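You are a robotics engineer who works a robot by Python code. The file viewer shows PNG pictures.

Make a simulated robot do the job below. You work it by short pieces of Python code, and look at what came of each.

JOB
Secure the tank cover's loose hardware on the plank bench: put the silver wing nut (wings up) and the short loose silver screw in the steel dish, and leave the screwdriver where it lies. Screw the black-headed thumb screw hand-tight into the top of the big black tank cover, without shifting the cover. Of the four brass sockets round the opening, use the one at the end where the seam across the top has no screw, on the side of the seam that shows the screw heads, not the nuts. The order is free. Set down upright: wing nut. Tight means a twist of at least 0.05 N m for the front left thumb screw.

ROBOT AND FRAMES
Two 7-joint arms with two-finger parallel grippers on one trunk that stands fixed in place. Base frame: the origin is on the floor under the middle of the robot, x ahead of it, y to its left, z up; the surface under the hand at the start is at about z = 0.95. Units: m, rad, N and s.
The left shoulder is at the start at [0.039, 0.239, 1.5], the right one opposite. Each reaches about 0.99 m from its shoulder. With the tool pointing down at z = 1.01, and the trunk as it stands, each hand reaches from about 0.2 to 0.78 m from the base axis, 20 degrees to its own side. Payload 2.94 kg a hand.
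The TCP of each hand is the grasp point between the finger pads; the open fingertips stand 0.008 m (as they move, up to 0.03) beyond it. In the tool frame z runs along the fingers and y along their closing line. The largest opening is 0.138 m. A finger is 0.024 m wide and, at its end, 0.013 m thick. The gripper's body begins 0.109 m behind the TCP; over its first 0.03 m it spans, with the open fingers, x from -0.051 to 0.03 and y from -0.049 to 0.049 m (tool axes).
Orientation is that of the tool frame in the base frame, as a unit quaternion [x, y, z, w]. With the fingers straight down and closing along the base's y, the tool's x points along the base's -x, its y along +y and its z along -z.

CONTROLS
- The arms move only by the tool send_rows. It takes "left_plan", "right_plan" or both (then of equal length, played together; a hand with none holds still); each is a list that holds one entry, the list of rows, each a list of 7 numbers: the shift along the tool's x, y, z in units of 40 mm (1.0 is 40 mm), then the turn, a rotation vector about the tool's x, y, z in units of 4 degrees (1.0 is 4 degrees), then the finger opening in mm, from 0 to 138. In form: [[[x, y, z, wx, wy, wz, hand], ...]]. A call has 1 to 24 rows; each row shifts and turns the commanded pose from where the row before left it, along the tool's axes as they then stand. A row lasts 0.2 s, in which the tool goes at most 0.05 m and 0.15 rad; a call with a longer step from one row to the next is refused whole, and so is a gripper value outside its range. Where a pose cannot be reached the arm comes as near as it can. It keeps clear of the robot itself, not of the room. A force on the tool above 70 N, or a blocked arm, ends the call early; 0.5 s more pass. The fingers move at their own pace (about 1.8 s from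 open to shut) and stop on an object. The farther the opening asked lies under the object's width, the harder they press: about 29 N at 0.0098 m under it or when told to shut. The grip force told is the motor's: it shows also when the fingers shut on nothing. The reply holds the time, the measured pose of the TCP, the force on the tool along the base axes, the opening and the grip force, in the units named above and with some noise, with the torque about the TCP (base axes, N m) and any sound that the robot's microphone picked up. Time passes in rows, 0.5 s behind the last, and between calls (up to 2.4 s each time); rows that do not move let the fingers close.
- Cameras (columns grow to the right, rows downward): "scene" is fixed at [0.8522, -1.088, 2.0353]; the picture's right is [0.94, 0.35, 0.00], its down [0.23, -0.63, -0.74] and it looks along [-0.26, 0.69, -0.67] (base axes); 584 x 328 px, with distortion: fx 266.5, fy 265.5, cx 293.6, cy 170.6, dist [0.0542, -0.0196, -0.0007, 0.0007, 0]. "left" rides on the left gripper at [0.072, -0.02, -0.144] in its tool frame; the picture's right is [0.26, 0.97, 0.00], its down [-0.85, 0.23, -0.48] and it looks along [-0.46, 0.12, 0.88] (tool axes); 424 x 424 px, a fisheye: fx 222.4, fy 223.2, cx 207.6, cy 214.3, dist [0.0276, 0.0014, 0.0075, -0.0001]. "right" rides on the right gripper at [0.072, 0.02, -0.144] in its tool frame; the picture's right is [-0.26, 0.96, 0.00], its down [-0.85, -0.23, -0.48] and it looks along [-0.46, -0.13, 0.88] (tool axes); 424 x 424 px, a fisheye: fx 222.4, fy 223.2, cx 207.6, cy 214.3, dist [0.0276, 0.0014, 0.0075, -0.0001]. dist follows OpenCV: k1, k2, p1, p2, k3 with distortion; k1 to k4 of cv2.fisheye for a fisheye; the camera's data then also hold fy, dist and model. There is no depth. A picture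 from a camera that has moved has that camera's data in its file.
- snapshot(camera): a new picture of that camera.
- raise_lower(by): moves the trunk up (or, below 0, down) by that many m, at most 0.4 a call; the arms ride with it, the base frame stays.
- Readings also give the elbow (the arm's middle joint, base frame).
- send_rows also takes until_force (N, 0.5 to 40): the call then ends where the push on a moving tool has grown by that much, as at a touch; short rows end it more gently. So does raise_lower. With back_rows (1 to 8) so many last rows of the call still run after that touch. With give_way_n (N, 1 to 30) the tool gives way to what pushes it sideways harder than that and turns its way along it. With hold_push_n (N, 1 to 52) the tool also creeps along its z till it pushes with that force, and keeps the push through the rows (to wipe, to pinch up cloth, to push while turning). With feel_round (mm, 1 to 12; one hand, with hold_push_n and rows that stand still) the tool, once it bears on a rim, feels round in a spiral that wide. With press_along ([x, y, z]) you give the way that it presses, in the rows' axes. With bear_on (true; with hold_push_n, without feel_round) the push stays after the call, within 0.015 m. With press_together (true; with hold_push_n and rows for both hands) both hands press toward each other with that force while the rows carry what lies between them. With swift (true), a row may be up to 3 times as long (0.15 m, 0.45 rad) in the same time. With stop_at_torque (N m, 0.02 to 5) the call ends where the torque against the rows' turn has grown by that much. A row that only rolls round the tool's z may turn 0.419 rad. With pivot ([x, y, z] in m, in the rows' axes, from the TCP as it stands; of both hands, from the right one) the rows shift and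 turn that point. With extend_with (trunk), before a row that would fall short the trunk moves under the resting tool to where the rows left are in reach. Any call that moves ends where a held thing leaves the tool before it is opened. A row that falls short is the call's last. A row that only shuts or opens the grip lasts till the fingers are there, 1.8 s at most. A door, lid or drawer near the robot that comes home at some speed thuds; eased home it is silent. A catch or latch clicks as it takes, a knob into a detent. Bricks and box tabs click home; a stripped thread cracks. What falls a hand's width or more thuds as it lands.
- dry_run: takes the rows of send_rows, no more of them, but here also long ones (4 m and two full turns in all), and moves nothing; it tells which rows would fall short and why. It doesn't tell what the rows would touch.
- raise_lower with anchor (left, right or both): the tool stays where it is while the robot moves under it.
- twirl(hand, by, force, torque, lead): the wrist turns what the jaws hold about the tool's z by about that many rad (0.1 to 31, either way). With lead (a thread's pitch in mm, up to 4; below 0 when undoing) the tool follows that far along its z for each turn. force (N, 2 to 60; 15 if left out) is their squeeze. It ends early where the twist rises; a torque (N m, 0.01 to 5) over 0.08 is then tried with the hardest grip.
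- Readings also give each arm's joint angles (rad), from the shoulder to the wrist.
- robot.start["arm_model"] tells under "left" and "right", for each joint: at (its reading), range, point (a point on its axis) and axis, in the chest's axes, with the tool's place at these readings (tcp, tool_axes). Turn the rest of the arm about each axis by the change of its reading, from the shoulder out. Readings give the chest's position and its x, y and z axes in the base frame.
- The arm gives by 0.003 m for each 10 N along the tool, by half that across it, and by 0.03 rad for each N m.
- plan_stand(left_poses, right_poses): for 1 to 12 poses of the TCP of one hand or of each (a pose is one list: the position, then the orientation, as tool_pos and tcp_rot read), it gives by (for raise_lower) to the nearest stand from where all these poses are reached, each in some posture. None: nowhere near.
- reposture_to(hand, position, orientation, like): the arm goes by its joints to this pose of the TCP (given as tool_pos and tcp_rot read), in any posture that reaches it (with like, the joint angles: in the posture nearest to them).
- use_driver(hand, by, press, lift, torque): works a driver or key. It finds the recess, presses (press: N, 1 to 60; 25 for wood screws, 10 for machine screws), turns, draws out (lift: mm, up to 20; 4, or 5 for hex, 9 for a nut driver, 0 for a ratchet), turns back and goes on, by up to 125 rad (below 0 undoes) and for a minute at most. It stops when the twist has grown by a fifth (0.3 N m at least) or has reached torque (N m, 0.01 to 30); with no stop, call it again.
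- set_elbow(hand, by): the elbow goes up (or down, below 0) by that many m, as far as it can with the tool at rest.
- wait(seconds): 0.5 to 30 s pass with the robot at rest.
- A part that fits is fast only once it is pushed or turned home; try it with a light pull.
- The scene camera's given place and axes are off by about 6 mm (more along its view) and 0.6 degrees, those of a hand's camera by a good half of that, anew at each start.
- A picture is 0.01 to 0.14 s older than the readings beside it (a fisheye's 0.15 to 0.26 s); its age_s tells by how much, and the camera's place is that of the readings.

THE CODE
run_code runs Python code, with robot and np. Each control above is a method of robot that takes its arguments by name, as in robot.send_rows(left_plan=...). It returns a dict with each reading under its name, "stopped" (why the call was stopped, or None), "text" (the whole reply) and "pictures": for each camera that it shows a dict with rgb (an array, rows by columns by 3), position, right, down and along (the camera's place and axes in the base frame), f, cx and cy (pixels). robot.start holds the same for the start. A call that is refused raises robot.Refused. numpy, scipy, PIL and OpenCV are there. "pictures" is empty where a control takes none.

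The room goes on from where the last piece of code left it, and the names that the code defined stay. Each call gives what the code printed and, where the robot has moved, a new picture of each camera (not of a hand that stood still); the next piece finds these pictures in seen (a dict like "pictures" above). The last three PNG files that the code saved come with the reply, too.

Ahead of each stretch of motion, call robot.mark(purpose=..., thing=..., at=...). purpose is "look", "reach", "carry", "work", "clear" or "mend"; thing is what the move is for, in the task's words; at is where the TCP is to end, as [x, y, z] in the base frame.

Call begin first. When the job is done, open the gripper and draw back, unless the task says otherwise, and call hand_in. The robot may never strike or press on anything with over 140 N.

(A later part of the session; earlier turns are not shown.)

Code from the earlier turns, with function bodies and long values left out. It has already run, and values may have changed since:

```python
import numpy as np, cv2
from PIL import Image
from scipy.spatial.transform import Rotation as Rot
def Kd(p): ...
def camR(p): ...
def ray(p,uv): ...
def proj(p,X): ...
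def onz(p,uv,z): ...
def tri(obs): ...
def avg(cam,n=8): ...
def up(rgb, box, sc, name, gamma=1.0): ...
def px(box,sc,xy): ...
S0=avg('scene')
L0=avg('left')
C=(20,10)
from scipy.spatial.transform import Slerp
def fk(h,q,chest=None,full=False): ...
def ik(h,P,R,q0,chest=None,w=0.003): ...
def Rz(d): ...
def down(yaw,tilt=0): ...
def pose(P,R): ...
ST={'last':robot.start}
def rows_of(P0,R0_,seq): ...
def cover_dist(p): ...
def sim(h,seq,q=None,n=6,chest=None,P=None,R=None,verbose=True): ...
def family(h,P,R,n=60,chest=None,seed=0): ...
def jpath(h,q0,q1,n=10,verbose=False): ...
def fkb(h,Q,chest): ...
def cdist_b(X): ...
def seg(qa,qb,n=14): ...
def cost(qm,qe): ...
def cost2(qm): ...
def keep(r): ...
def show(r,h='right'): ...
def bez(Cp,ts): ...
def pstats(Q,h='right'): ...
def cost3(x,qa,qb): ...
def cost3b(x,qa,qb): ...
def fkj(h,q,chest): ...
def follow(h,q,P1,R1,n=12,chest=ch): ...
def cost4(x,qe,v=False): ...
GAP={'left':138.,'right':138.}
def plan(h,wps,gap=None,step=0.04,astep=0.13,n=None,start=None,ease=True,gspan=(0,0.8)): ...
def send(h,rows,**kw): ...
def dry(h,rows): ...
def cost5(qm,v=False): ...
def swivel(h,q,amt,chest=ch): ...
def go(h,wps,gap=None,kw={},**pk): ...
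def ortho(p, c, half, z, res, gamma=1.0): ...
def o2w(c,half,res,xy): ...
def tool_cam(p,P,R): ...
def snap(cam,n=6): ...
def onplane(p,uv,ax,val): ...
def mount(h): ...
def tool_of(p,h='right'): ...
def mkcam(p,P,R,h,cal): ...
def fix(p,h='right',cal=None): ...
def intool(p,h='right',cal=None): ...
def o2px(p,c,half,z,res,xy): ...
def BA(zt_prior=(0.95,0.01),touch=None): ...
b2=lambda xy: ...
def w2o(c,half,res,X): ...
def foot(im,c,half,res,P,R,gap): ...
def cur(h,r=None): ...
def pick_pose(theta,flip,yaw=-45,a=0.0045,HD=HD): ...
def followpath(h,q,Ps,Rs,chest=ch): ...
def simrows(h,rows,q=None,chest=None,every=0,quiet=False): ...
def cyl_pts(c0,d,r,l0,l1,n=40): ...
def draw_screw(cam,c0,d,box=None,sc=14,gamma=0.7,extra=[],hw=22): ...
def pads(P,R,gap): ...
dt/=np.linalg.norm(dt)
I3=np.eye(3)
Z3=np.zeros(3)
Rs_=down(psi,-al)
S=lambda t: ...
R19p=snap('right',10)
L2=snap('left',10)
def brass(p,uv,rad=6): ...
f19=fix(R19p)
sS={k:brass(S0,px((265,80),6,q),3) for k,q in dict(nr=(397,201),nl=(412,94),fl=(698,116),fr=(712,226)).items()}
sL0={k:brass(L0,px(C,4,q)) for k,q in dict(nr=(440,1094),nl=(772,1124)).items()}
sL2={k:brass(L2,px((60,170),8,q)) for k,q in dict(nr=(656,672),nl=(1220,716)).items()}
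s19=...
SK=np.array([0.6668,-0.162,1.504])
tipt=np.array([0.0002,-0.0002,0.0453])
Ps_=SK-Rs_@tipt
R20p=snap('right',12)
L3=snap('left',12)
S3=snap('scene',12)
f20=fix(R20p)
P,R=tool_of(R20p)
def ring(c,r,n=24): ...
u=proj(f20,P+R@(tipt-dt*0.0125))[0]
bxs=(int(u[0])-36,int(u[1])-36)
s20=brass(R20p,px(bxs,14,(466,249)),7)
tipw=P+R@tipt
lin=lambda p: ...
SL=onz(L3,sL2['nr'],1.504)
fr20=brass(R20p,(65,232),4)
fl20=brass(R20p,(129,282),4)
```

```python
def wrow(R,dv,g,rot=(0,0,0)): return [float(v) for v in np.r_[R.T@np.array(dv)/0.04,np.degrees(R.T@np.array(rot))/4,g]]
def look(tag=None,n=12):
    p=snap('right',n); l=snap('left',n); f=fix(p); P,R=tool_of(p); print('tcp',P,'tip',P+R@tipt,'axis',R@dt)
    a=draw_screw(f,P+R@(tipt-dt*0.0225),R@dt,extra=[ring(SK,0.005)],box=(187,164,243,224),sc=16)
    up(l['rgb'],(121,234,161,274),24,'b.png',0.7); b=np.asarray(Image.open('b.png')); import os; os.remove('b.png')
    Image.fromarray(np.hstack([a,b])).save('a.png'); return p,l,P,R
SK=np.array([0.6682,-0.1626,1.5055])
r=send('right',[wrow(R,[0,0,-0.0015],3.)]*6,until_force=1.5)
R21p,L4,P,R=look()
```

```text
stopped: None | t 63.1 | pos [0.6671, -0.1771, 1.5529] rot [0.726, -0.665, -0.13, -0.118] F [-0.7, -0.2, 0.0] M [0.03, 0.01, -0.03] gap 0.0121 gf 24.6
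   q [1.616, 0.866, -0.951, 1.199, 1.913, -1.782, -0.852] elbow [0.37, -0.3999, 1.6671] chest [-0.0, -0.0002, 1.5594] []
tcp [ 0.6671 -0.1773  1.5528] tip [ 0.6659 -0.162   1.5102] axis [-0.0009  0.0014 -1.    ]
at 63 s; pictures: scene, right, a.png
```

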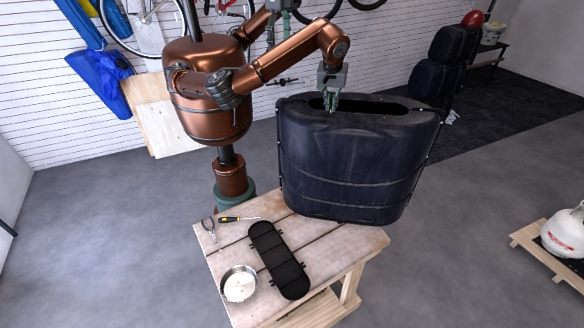

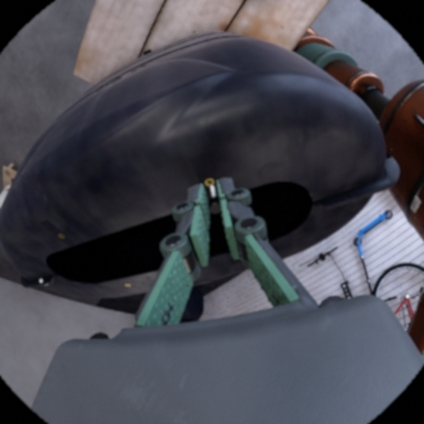

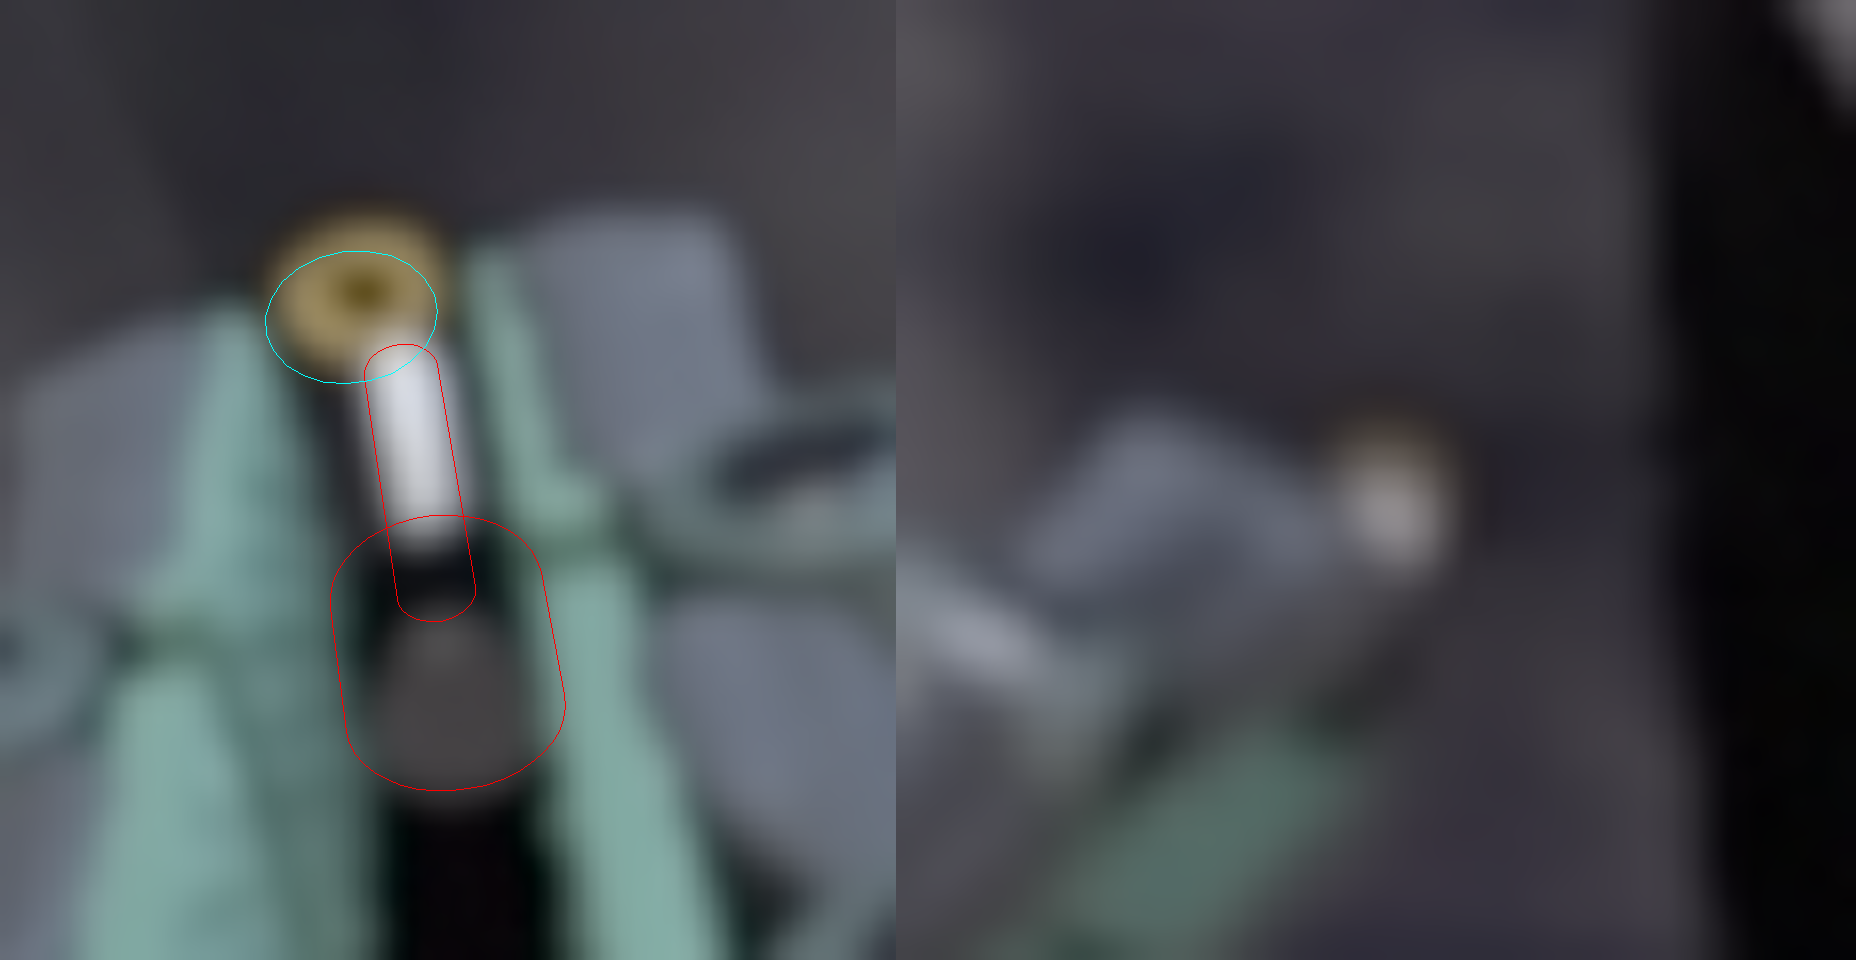

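```python
r=send('right',[wrow(R,np.array([0.0014,-0.0008,-0.0036])/3,3.)]*3,until_force=1.5)
R22p,L5,P,R=look()
```

```text
stopped: None | t 64.1 | pos [0.6687, -0.177, 1.5497] rot [0.726, -0.665, -0.13, -0.118] F [0.2, 0.1, 0.2] M [0.02, -0.02, -0.05] gap 0.0121 gf 25.3
   q [1.613, 0.864, -0.951, 1.201, 1.909, -1.778, -0.853] elbow [0.3734, -0.4041, 1.6633] chest [-0.0001, 0.0, 1.5595] []
tcp [ 0.6671 -0.178   1.5493] tip [ 0.6659 -0.1628  1.5066] axis [-0.002  -0.0006 -1.    ]
at 64 s; pictures: scene, a.png
```

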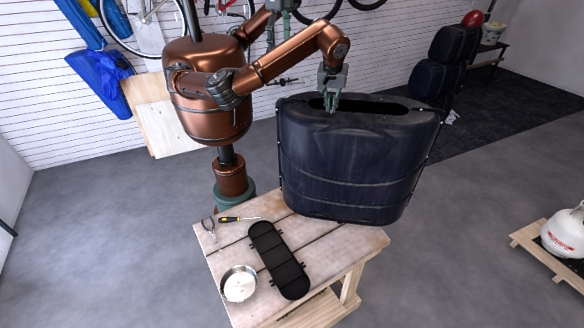

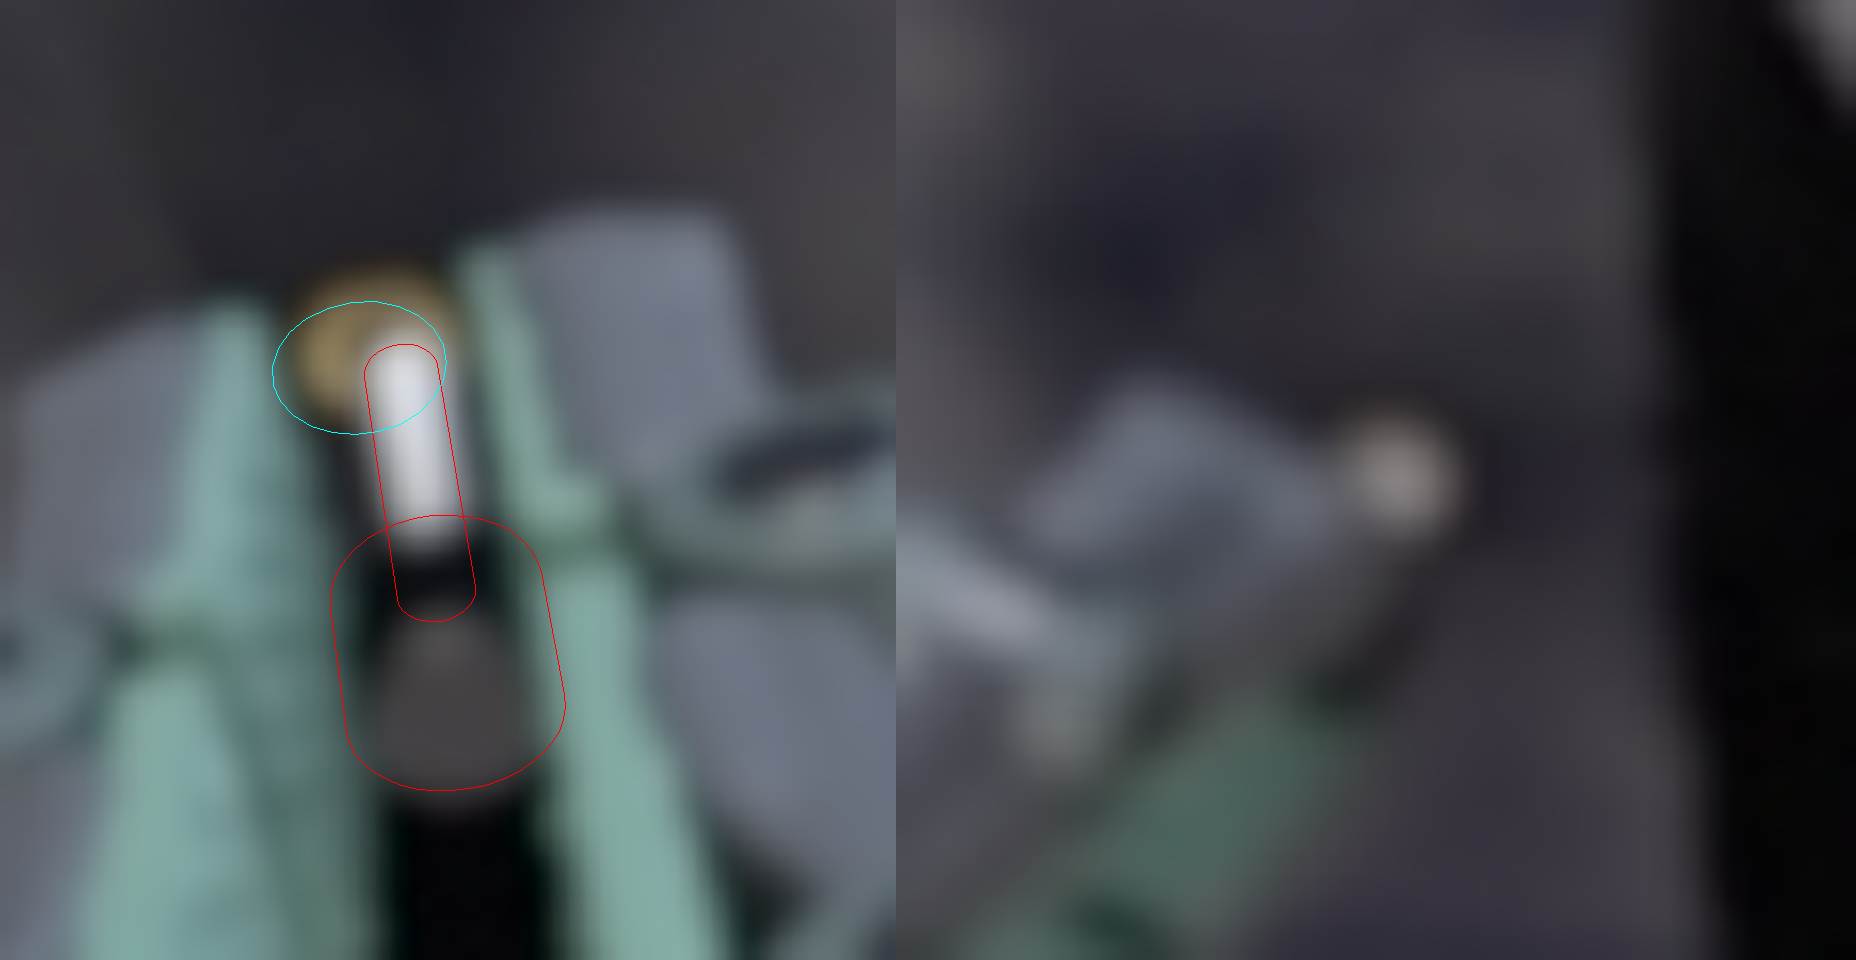

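```python
r=send('right',[wrow(R,[0.0005,-0.00015,-0.0003],3.)]*2+[wrow(R,[0,0,-0.0005],3.)]*16,until_force=1.8)
R23p,L6,P,R=look()
```

```text
stopped: None | t 68.3 | pos [0.6693, -0.1781, 1.5401] rot [0.726, -0.665, -0.13, -0.118] F [0.4, 0.1, 0.9] M [0.04, 0.01, 0.03] gap 0.0121 gf 25.1
   q [1.595, 0.866, -0.951, 1.21, 1.902, -1.768, -0.859] elbow [0.3712, -0.4059, 1.66] chest [-0.0, 0.0, 1.5595] []
tcp [ 0.6686 -0.1799  1.5401] tip [ 0.6674 -0.1647  1.4975] axis [-0.0025 -0.0009 -1.    ]
at 68 s; pictures: scene, right, a.png
```

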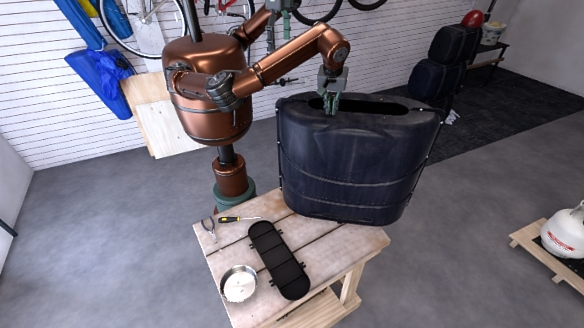

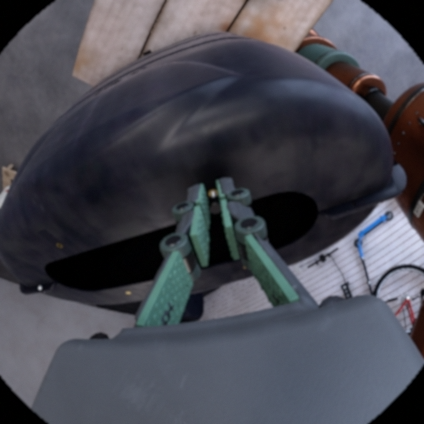

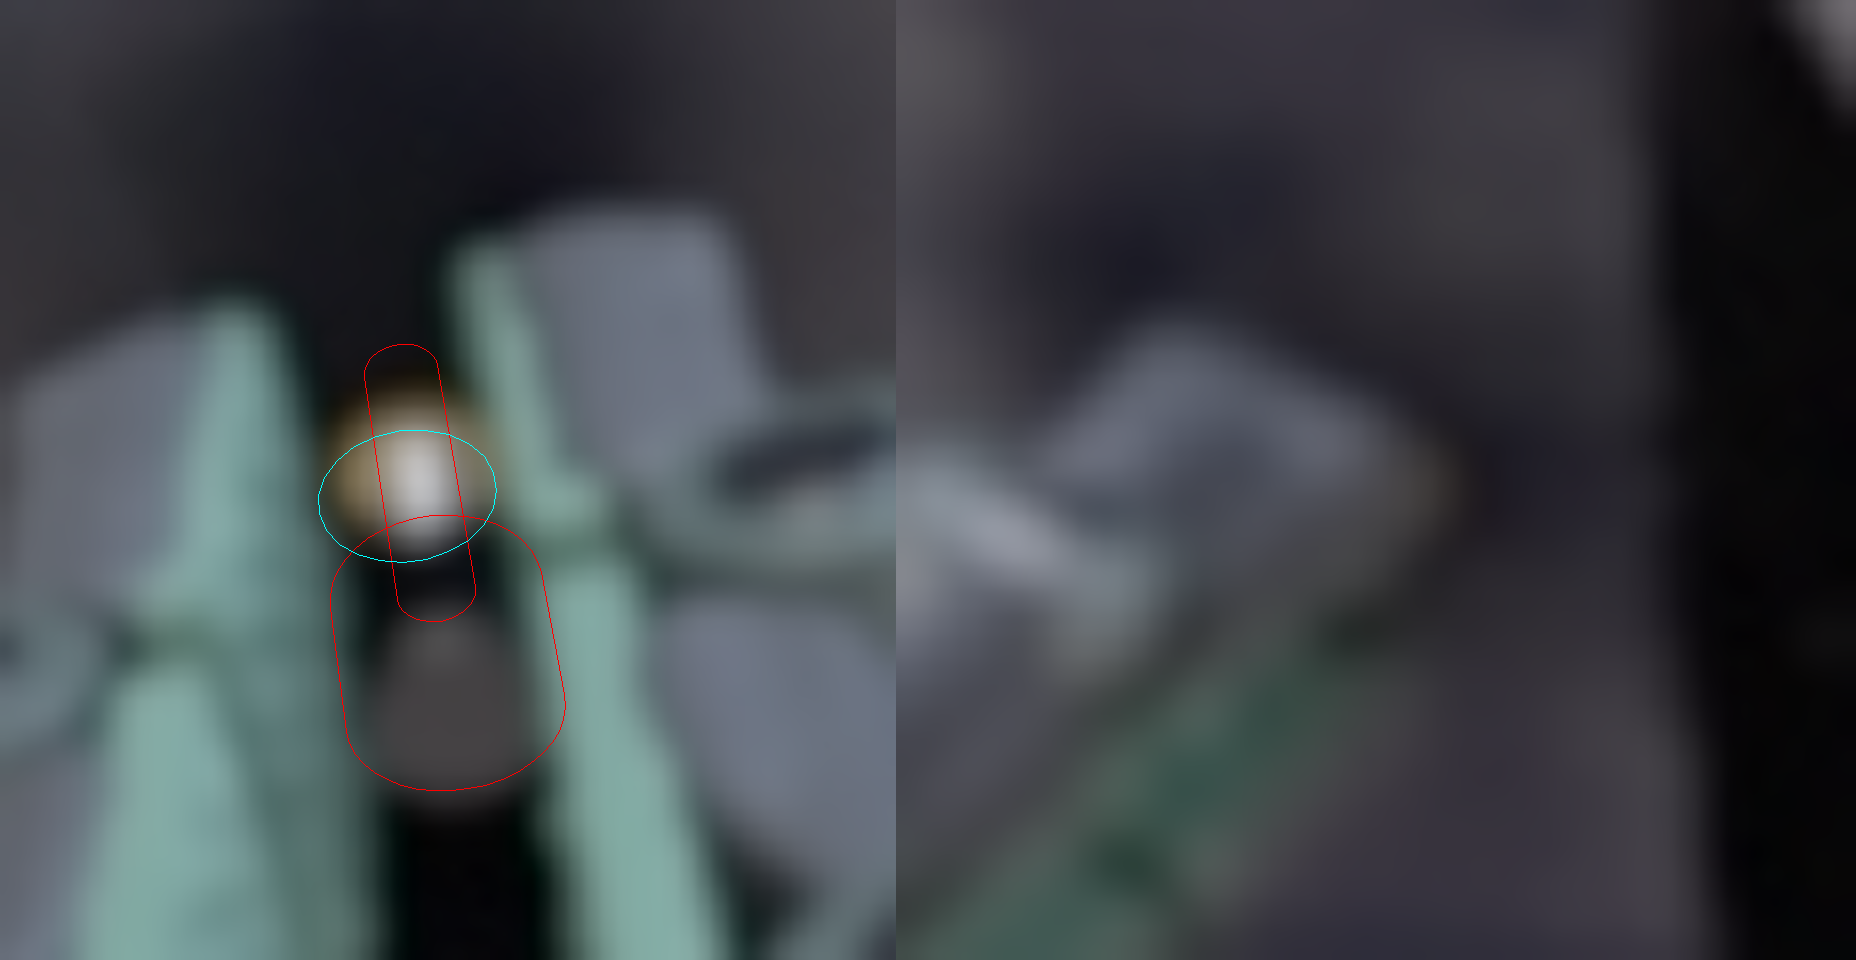

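```python
r=send('right',[wrow(R,[0,0,-0.0005],3.)]*7,until_force=1.8)
R24p,L7,P,R=look()
```

```text
stopped: stopped in row 4 (right hand): the force on the tool changed by as much as was asked; the commanded pose now lies on the row's line, as far along as the tool got | t 69.7 | pos [0.6692, -0.1789, 1.5387] rot [0.726, -0.665, -0.13, -0.118] F [0.0, 1.2, 0.9] M [0.03, 0.09, -0.01] gap 0.0121 gf 24.5
   q [1.592, 0.867, -0.949, 1.213, 1.902, -1.765, -0.857] elbow [0.3706, -0.404, 1.6566] chest [-0.0, 0.0002, 1.5595] []
tcp [ 0.6702 -0.1801  1.5384] tip [ 0.6691 -0.1648  1.4958] axis [-0.0016  0.0006 -1.    ]
at 70 s; pictures: scene, a.png
```

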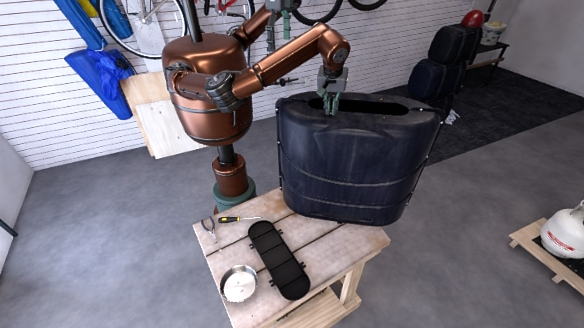

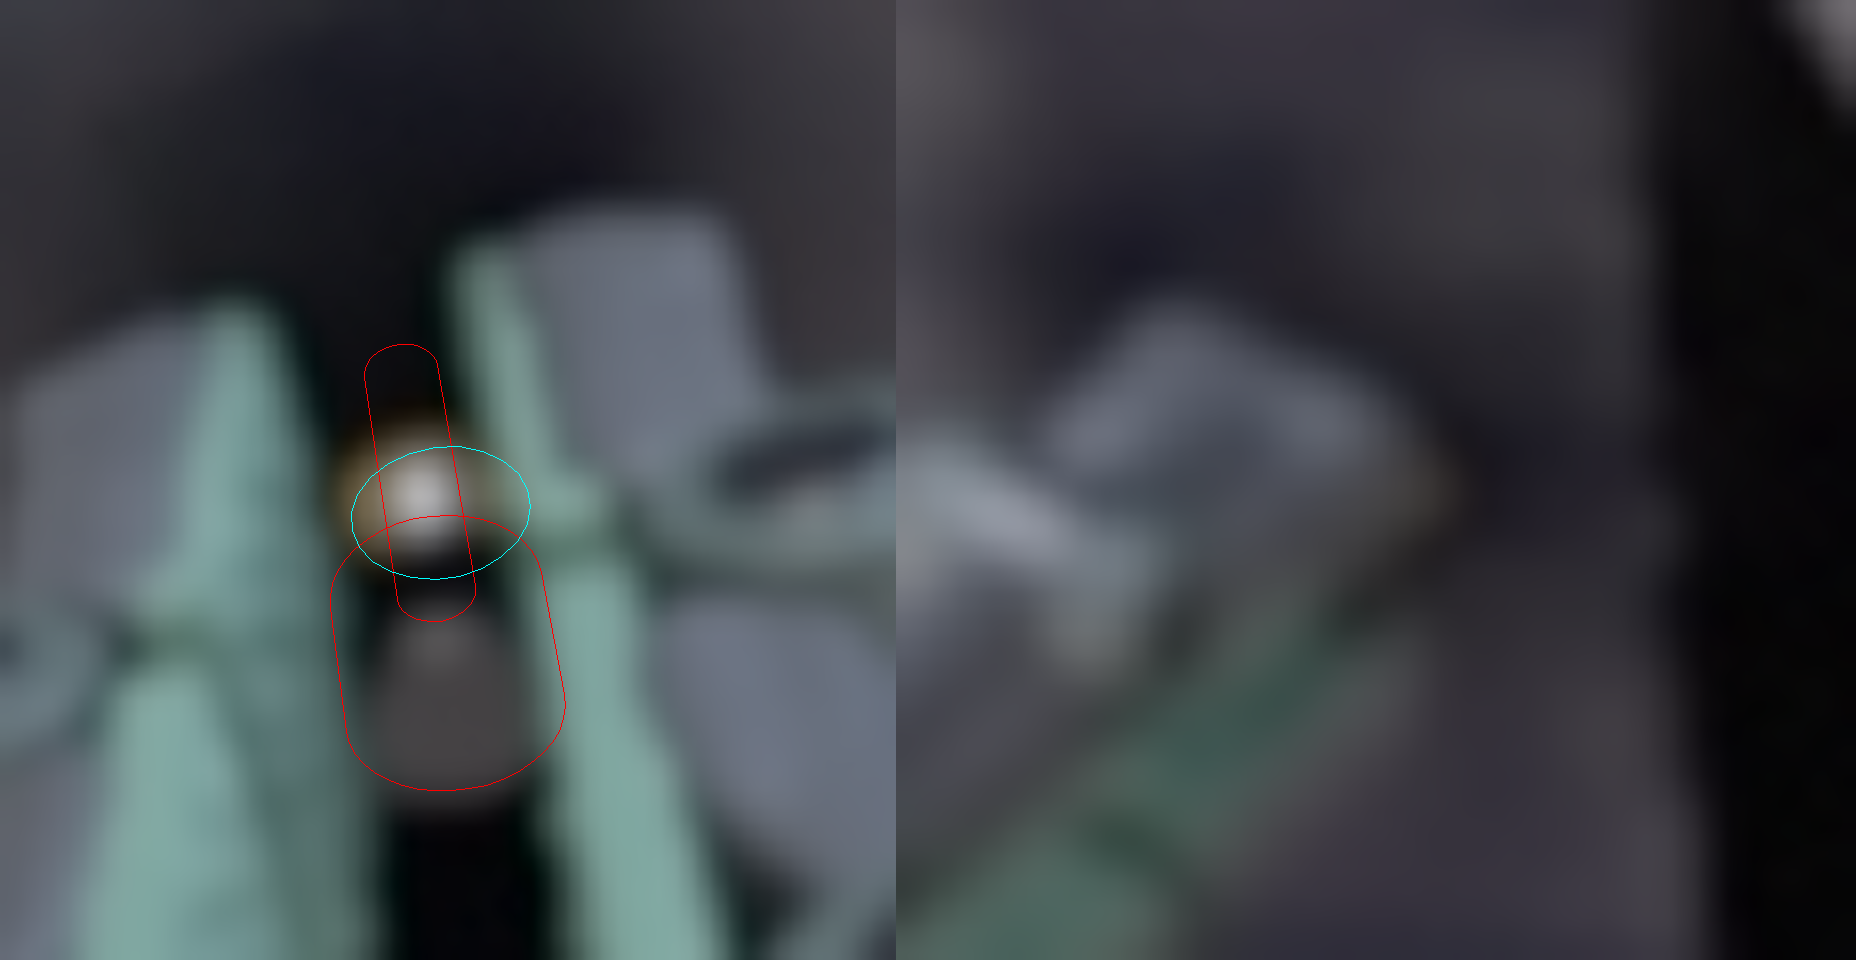

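```python
hw_=P+R@(tipt-dt*0.0225); print(hw_)
Rv=down(95); Pv=np.array([hw_[0],hw_[1]+0.0003,hw_[2]-0.0025+0.0297])
robot.mark(purpose='reach',thing='black-headed thumb screw',at=[float(v) for v in Pv])
rows=[[0,0,0,0,0,0,13.],[0,0,0,0,0,0,23.]]; GAP['right']=23.
sl=Slerp([0,1],Rot.from_matrix([R,Rv])); a0=R.T@(hw_-P); a1=Rv.T@(hw_-Pv)
seq=[(hw_-sl(t).as_matrix()@(a0+(a1-a0)*t),sl(t).as_matrix(),23.) for t in (0.1,0.3,0.5,0.7,0.9,1)]
rows+=rows_of(P,R,seq); d=dry('right',rows); print(d)
if 'every row' in d: r=send('right',rows)
def look2(n=12,zc=None):
    p=snap('right',n); l=snap('left',n); P,R=tool_of(p); print('tcp',P,'z axis',R[:,2]); g=ST['last']['right_finger_gap']
    a=draw_screw(intool(p),np.array([0,0,0.0272 if zc is None else zc]),np.array([0,0,1.]),extra=pads(Z3,I3,g)+[ring([0,0,P[2]-1.504],0.005)],box=(183,160,247,224),sc=15)
    up(l['rgb'],(121,234,161,274),24,'b.png',0.7); b=np.asarray(Image.open('b.png')); import os; os.remove('b.png')
    Image.fromarray(np.hstack([a,b])).save('a.png'); return p,l,P,R
R25p,L8,P,R=look2(); print(r['text'])
```

```text
[ 0.6691 -0.1648  1.5183]
every row is in reach
stopped: None | t 71.9 | pos [0.6678, -0.1627, 1.5458] rot [0.739, -0.674, -0.002, 0.0] F [0.2, -0.1, 0.2] M [0.04, 0.0, 0.01] gap 0.0234 gf 0.1
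   q [1.773, 0.763, -1.199, 1.204, 1.808, -1.845, -0.799] elbow [0.3772, -0.3514, 1.7045] chest [0.0001, -0.0003, 1.5591] []
tcp [ 0.6679 -0.1637  1.5451] z axis [-0.0023  0.0037 -1.    ]
time_s: 71.9
left_tool_pos: [0.426, -0.0799, 1.7185]
left_tcp_rot: [0.0, 1.0, 0.0, 0.0]
left_force: [0.5, -0.5, -0.6]
left_moment: [0.01, -0.03, 0.05]
left_finger_gap: 0.1379
left_gripper_force: 0.1
left_joint angles: [2.14, 0.515, -0.941, 1.395, 2.155, -2.009, 1.599]
left_elbow: [0.3418, 0.2291, 1.8123]
right_tool_pos: [0.6678, -0.1627, 1.5458]
right_tcp_rot: [0.739, -0.674, -0.002, 0.0]
right_force: [0.2, -0.1, 0.2]
right_moment: [0.04, 0.0, 0.01]
right_finger_gap: 0.0234
right_gripper_force: 0.1
right_joint angles: [1.773, 0.763, -1.199, 1.204, 1.808, -1.845, -0.799]
right_elbow: [0.3772, -0.3514, 1.7045]
right joints allow a turn about the tool's z of: [3.84, -2.094]
trunk travel left (down, up): [-0.73, 0.004]
chest position: [0.0001, -0.0003, 1.5591]
chest axes: [[1.0, 0.0, 0.0003], [0.0, 1.0, 0.0004], [-0.0003, -0.0004, 1.0]]
at 72 s; pictures: scene, right, a.png
```

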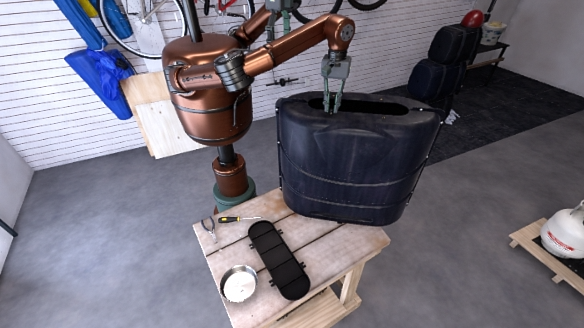

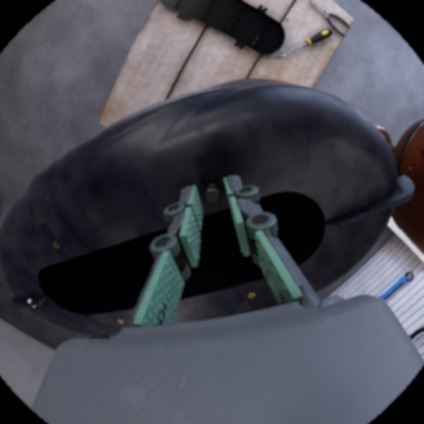

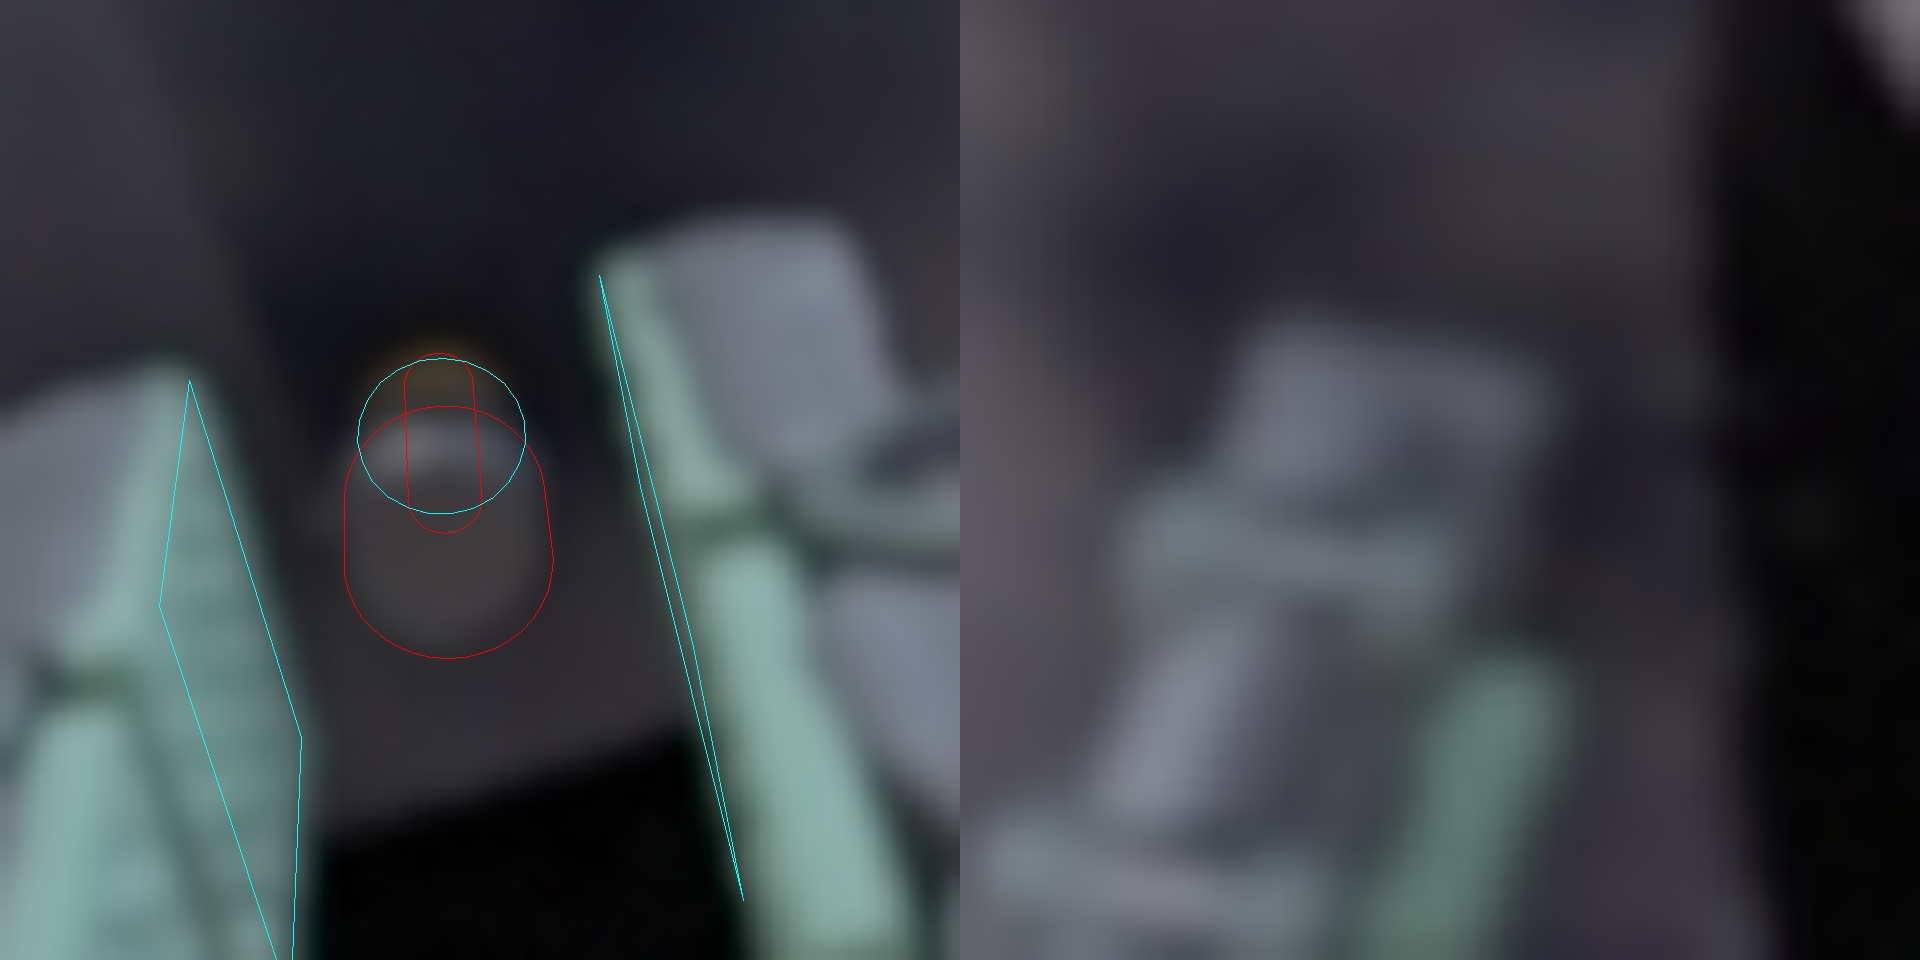

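```python
robot.mark(purpose='work',thing='black-headed thumb screw',at=[0.668,-0.163,1.538])
r=keep(robot.twirl(hand='right',by=6.28,force=12,torque=0.1,lead=0.8)); print(r['text'])
R26p,L9,P,R=look2(); print(brass(L9,sL2['nl']),brass(L8,sL2['nl']))
```

```text
time_s: 85.9
left_tool_pos: [0.4257, -0.0795, 1.7186]
left_tcp_rot: [0.0, 1.0, 0.0, 0.0]
left_force: [-0.3, 0.5, 0.5]
left_mean force: [0.11, -0.04, -0.1]
left_moment: [0.02, -0.02, 0.02]
left_finger_gap: 0.1379
left_gripper_force: 0.1
left_joint angles: [2.142, 0.515, -0.941, 1.393, 2.155, -2.011, 1.597]
left_elbow: [0.3413, 0.2307, 1.8127]
right_tool_pos: [0.6682, -0.1618, 1.5446]
right_tcp_rot: [0.674, 0.738, -0.001, -0.004]
right_force: [0.1, -0.4, -0.4]
right_mean force: [-0.15, 0.09, -0.17]
right_moment: [0.0, -0.03, 0.03]
right_finger_gap: 0.0185
right_gripper_force: 0.0
right_joint angles: [1.632, 0.688, -0.902, 1.203, 1.592, -2.014, 2.368]
right_elbow: [0.3975, -0.3391, 1.6534]
trunk travel left (down, up): [-0.729, 0.005]
chest position: [-0.0001, 0.0001, 1.5579]
chest axes: [[1.0, 0.0, 0.0004], [0.0, 1.0, 0.0002], [-0.0004, -0.0002, 1.0]]
fingers rolled: 6.283
strokes: 3
tcp [ 0.6678 -0.1632  1.5459] z axis [-0.0058  0.0009 -1.    ]
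[211.5603 259.1945] [211.3513 259.1573]
at 86 s; pictures: scene, right, a.png
```

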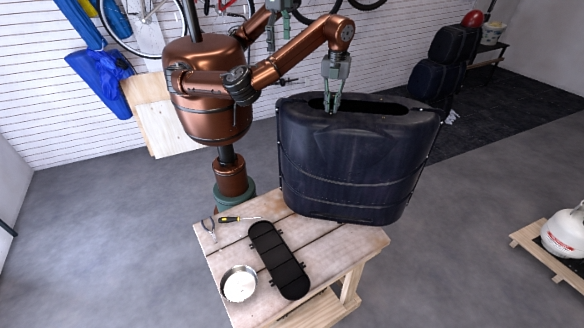

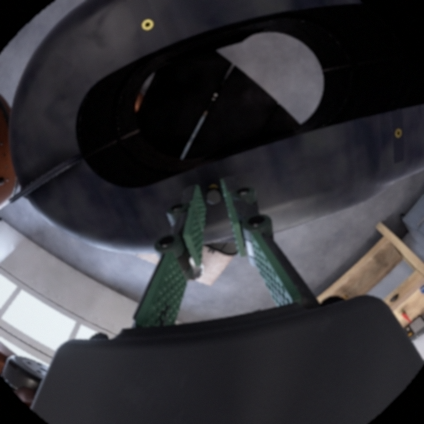

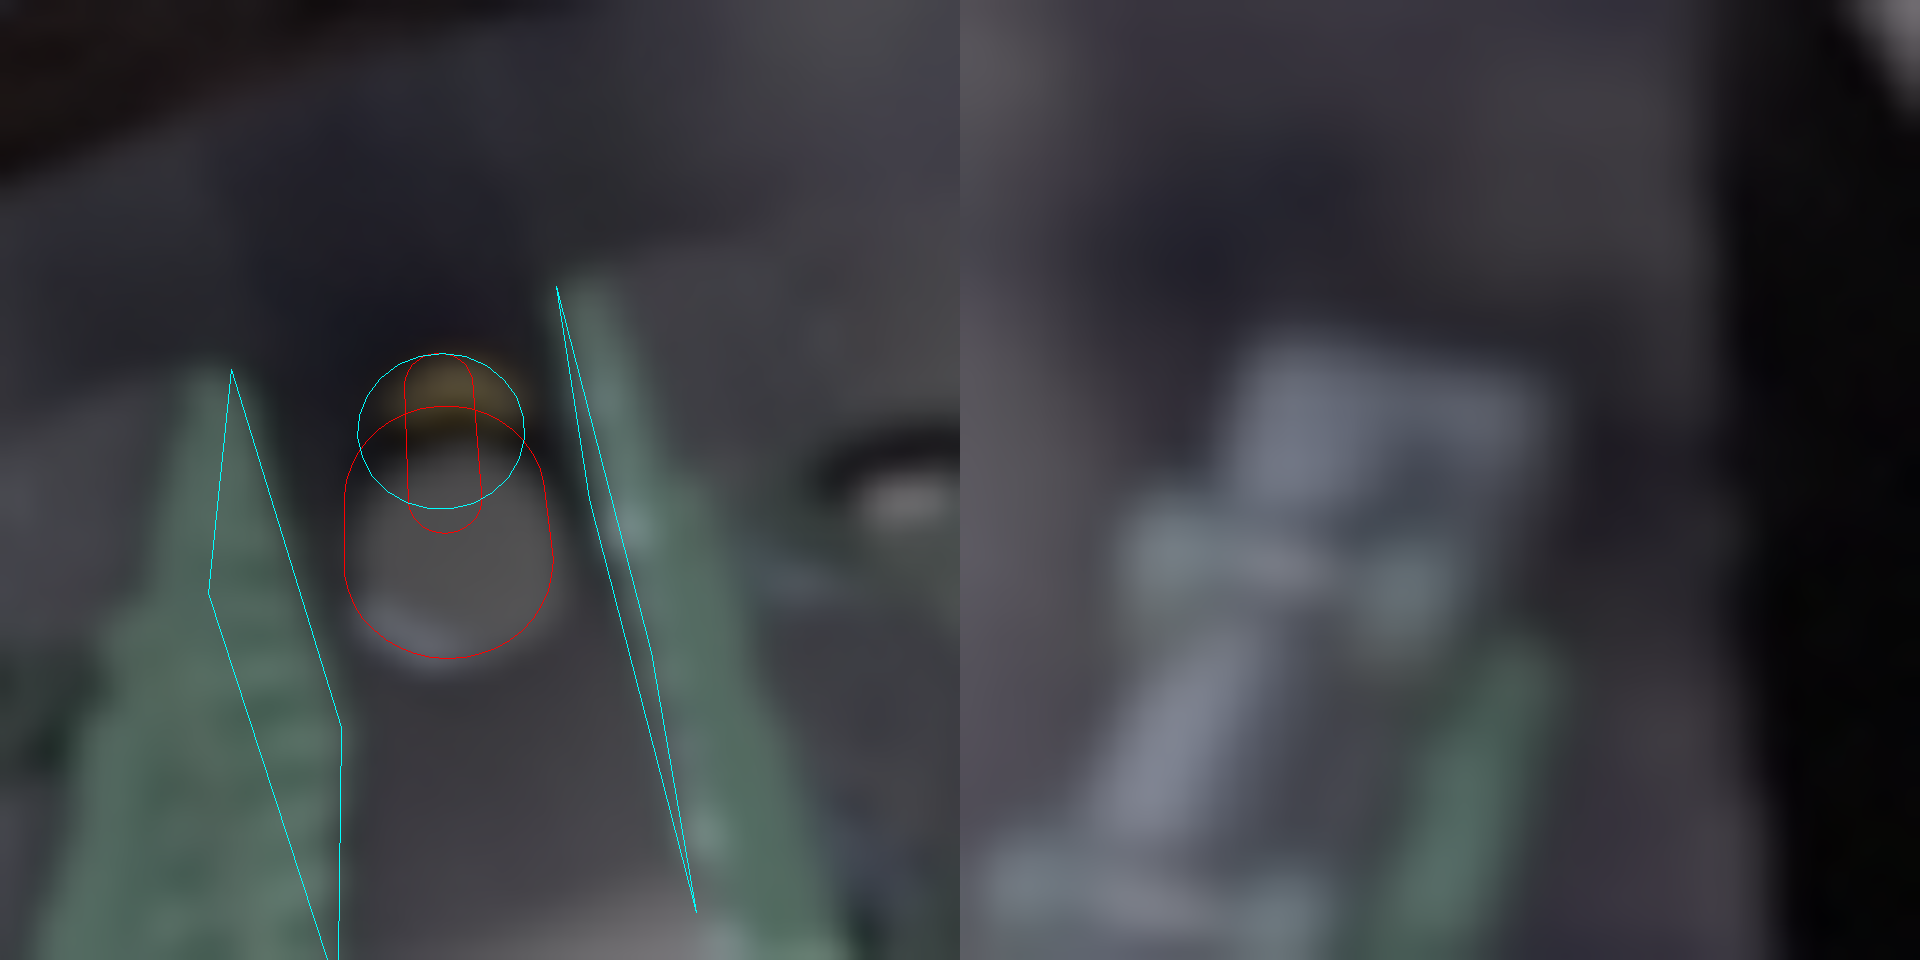

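```python
def tail(r): print('\n'.join(l for l in r['text'].split('\n') if not l.startswith(('left','chest','trunk'))))
r=keep(robot.twirl(hand='right',by=18.85,force=12,torque=0.1,lead=0.8)); tail(r)
R27p,L10,P,R=look2(); print(brass(L10,sL2['nl']))
```

```text
time_s: 142.5
right_tool_pos: [0.6676, -0.1623, 1.5424]
right_tcp_rot: [0.001, 1.0, 0.005, -0.007]
right_force: [-0.7, -0.2, -0.2]
right_mean force: [0.09, -0.26, -0.41]
right_moment: [0.0, -0.04, 0.02]
right_finger_gap: 0.0185
right_gripper_force: 0.0
right_joint angles: [1.618, 0.675, -0.873, 1.196, 1.576, -2.03, 0.887]
right_elbow: [0.3969, -0.3412, 1.6475]
fingers rolled: 18.378
strokes: 10
stopped: the twist at the wrist rose to the torque asked for
tcp [ 0.6675 -0.1621  1.5428] z axis [-0.0134  0.0095 -0.9999]
[211.9515 259.0423]
at 143 s; pictures: scene, right, a.png
```

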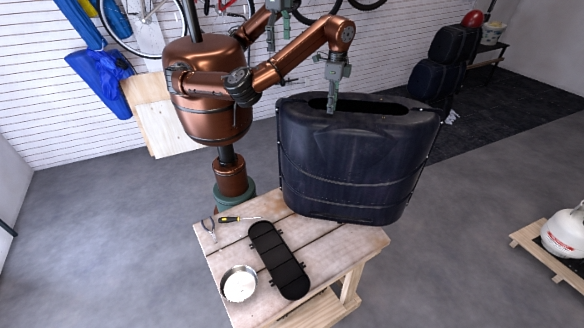

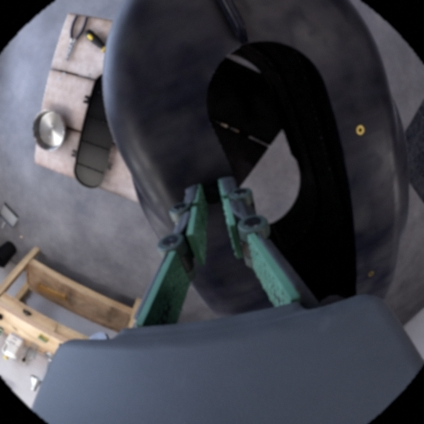

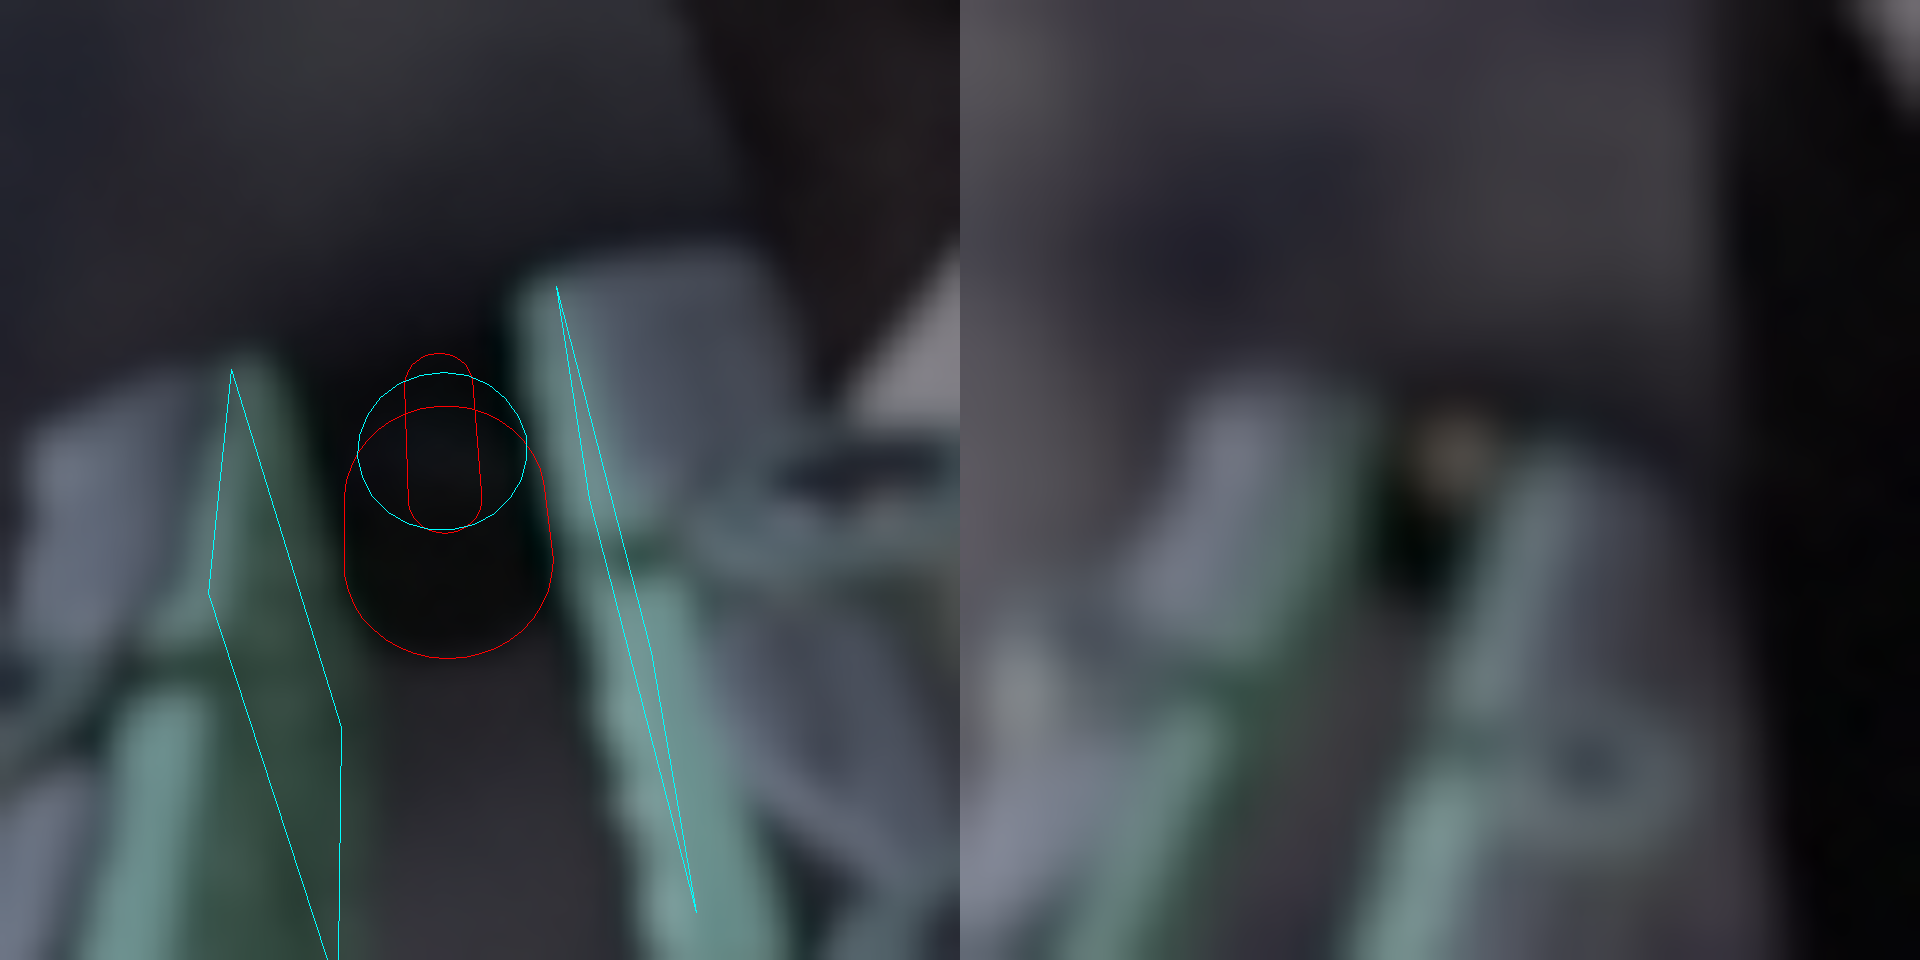

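```python
GAP['right']=18.5
r=send('right',[[0,0,0,0,0,0,6.]])
r=send('right',[[0,0,0,0,0,0.4,6.]]*10,stop_at_torque=0.08); tail(r)
```

```text
stopped: None | t 143.3 | pos [0.6674, -0.1622, 1.5428] rot [0.001, 1.0, 0.004, -0.007] F [1.9, -1.5, 0.9] M [-0.01, -0.09, 0.05] gap 0.0126 gf 15.7
   q [1.616, 0.677, -0.873, 1.199, 1.576, -2.03, 0.888] elbow [0.396, -0.3398, 1.6497] chest [0.0003, -0.0009, 1.5575] []
stopped: stopped in row 3 (right hand): the torque grew by the amount asked; the commanded pose is now the measured one | t 144.2 | pos [0.6673, -0.1622, 1.5428] rot [0.008, 1.0, 0.006, -0.006] F [-0.4, -1.0, -0.1] M [0.03, -0.02, -0.01] gap 0.0126 gf 14.6
   q [1.627, 0.686, -0.894, 1.197, 1.593, -2.018, 0.899] elbow [0.3959, -0.3431, 1.6504] chest [-0.0, 0.0004, 1.5563] []
time_s: 144.2
right_tool_pos: [0.6673, -0.1622, 1.5428]
right_tcp_rot: [0.008, 1.0, 0.006, -0.006]
right_force: [-0.4, -1.0, -0.1]
right_moment: [0.03, -0.02, -0.01]
right_finger_gap: 0.0126
right_gripper_force: 14.6
right_joint angles: [1.627, 0.686, -0.894, 1.197, 1.593, -2.018, 0.899]
right_elbow: [0.3959, -0.3431, 1.6504]
right joints allow a turn about the tool's z of: [2.094, -3.84]
stopped in row 3 (right hand): the torque grew by the amount asked; the commanded pose is now the measured one
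at 144 s; pictures: scene, right
```

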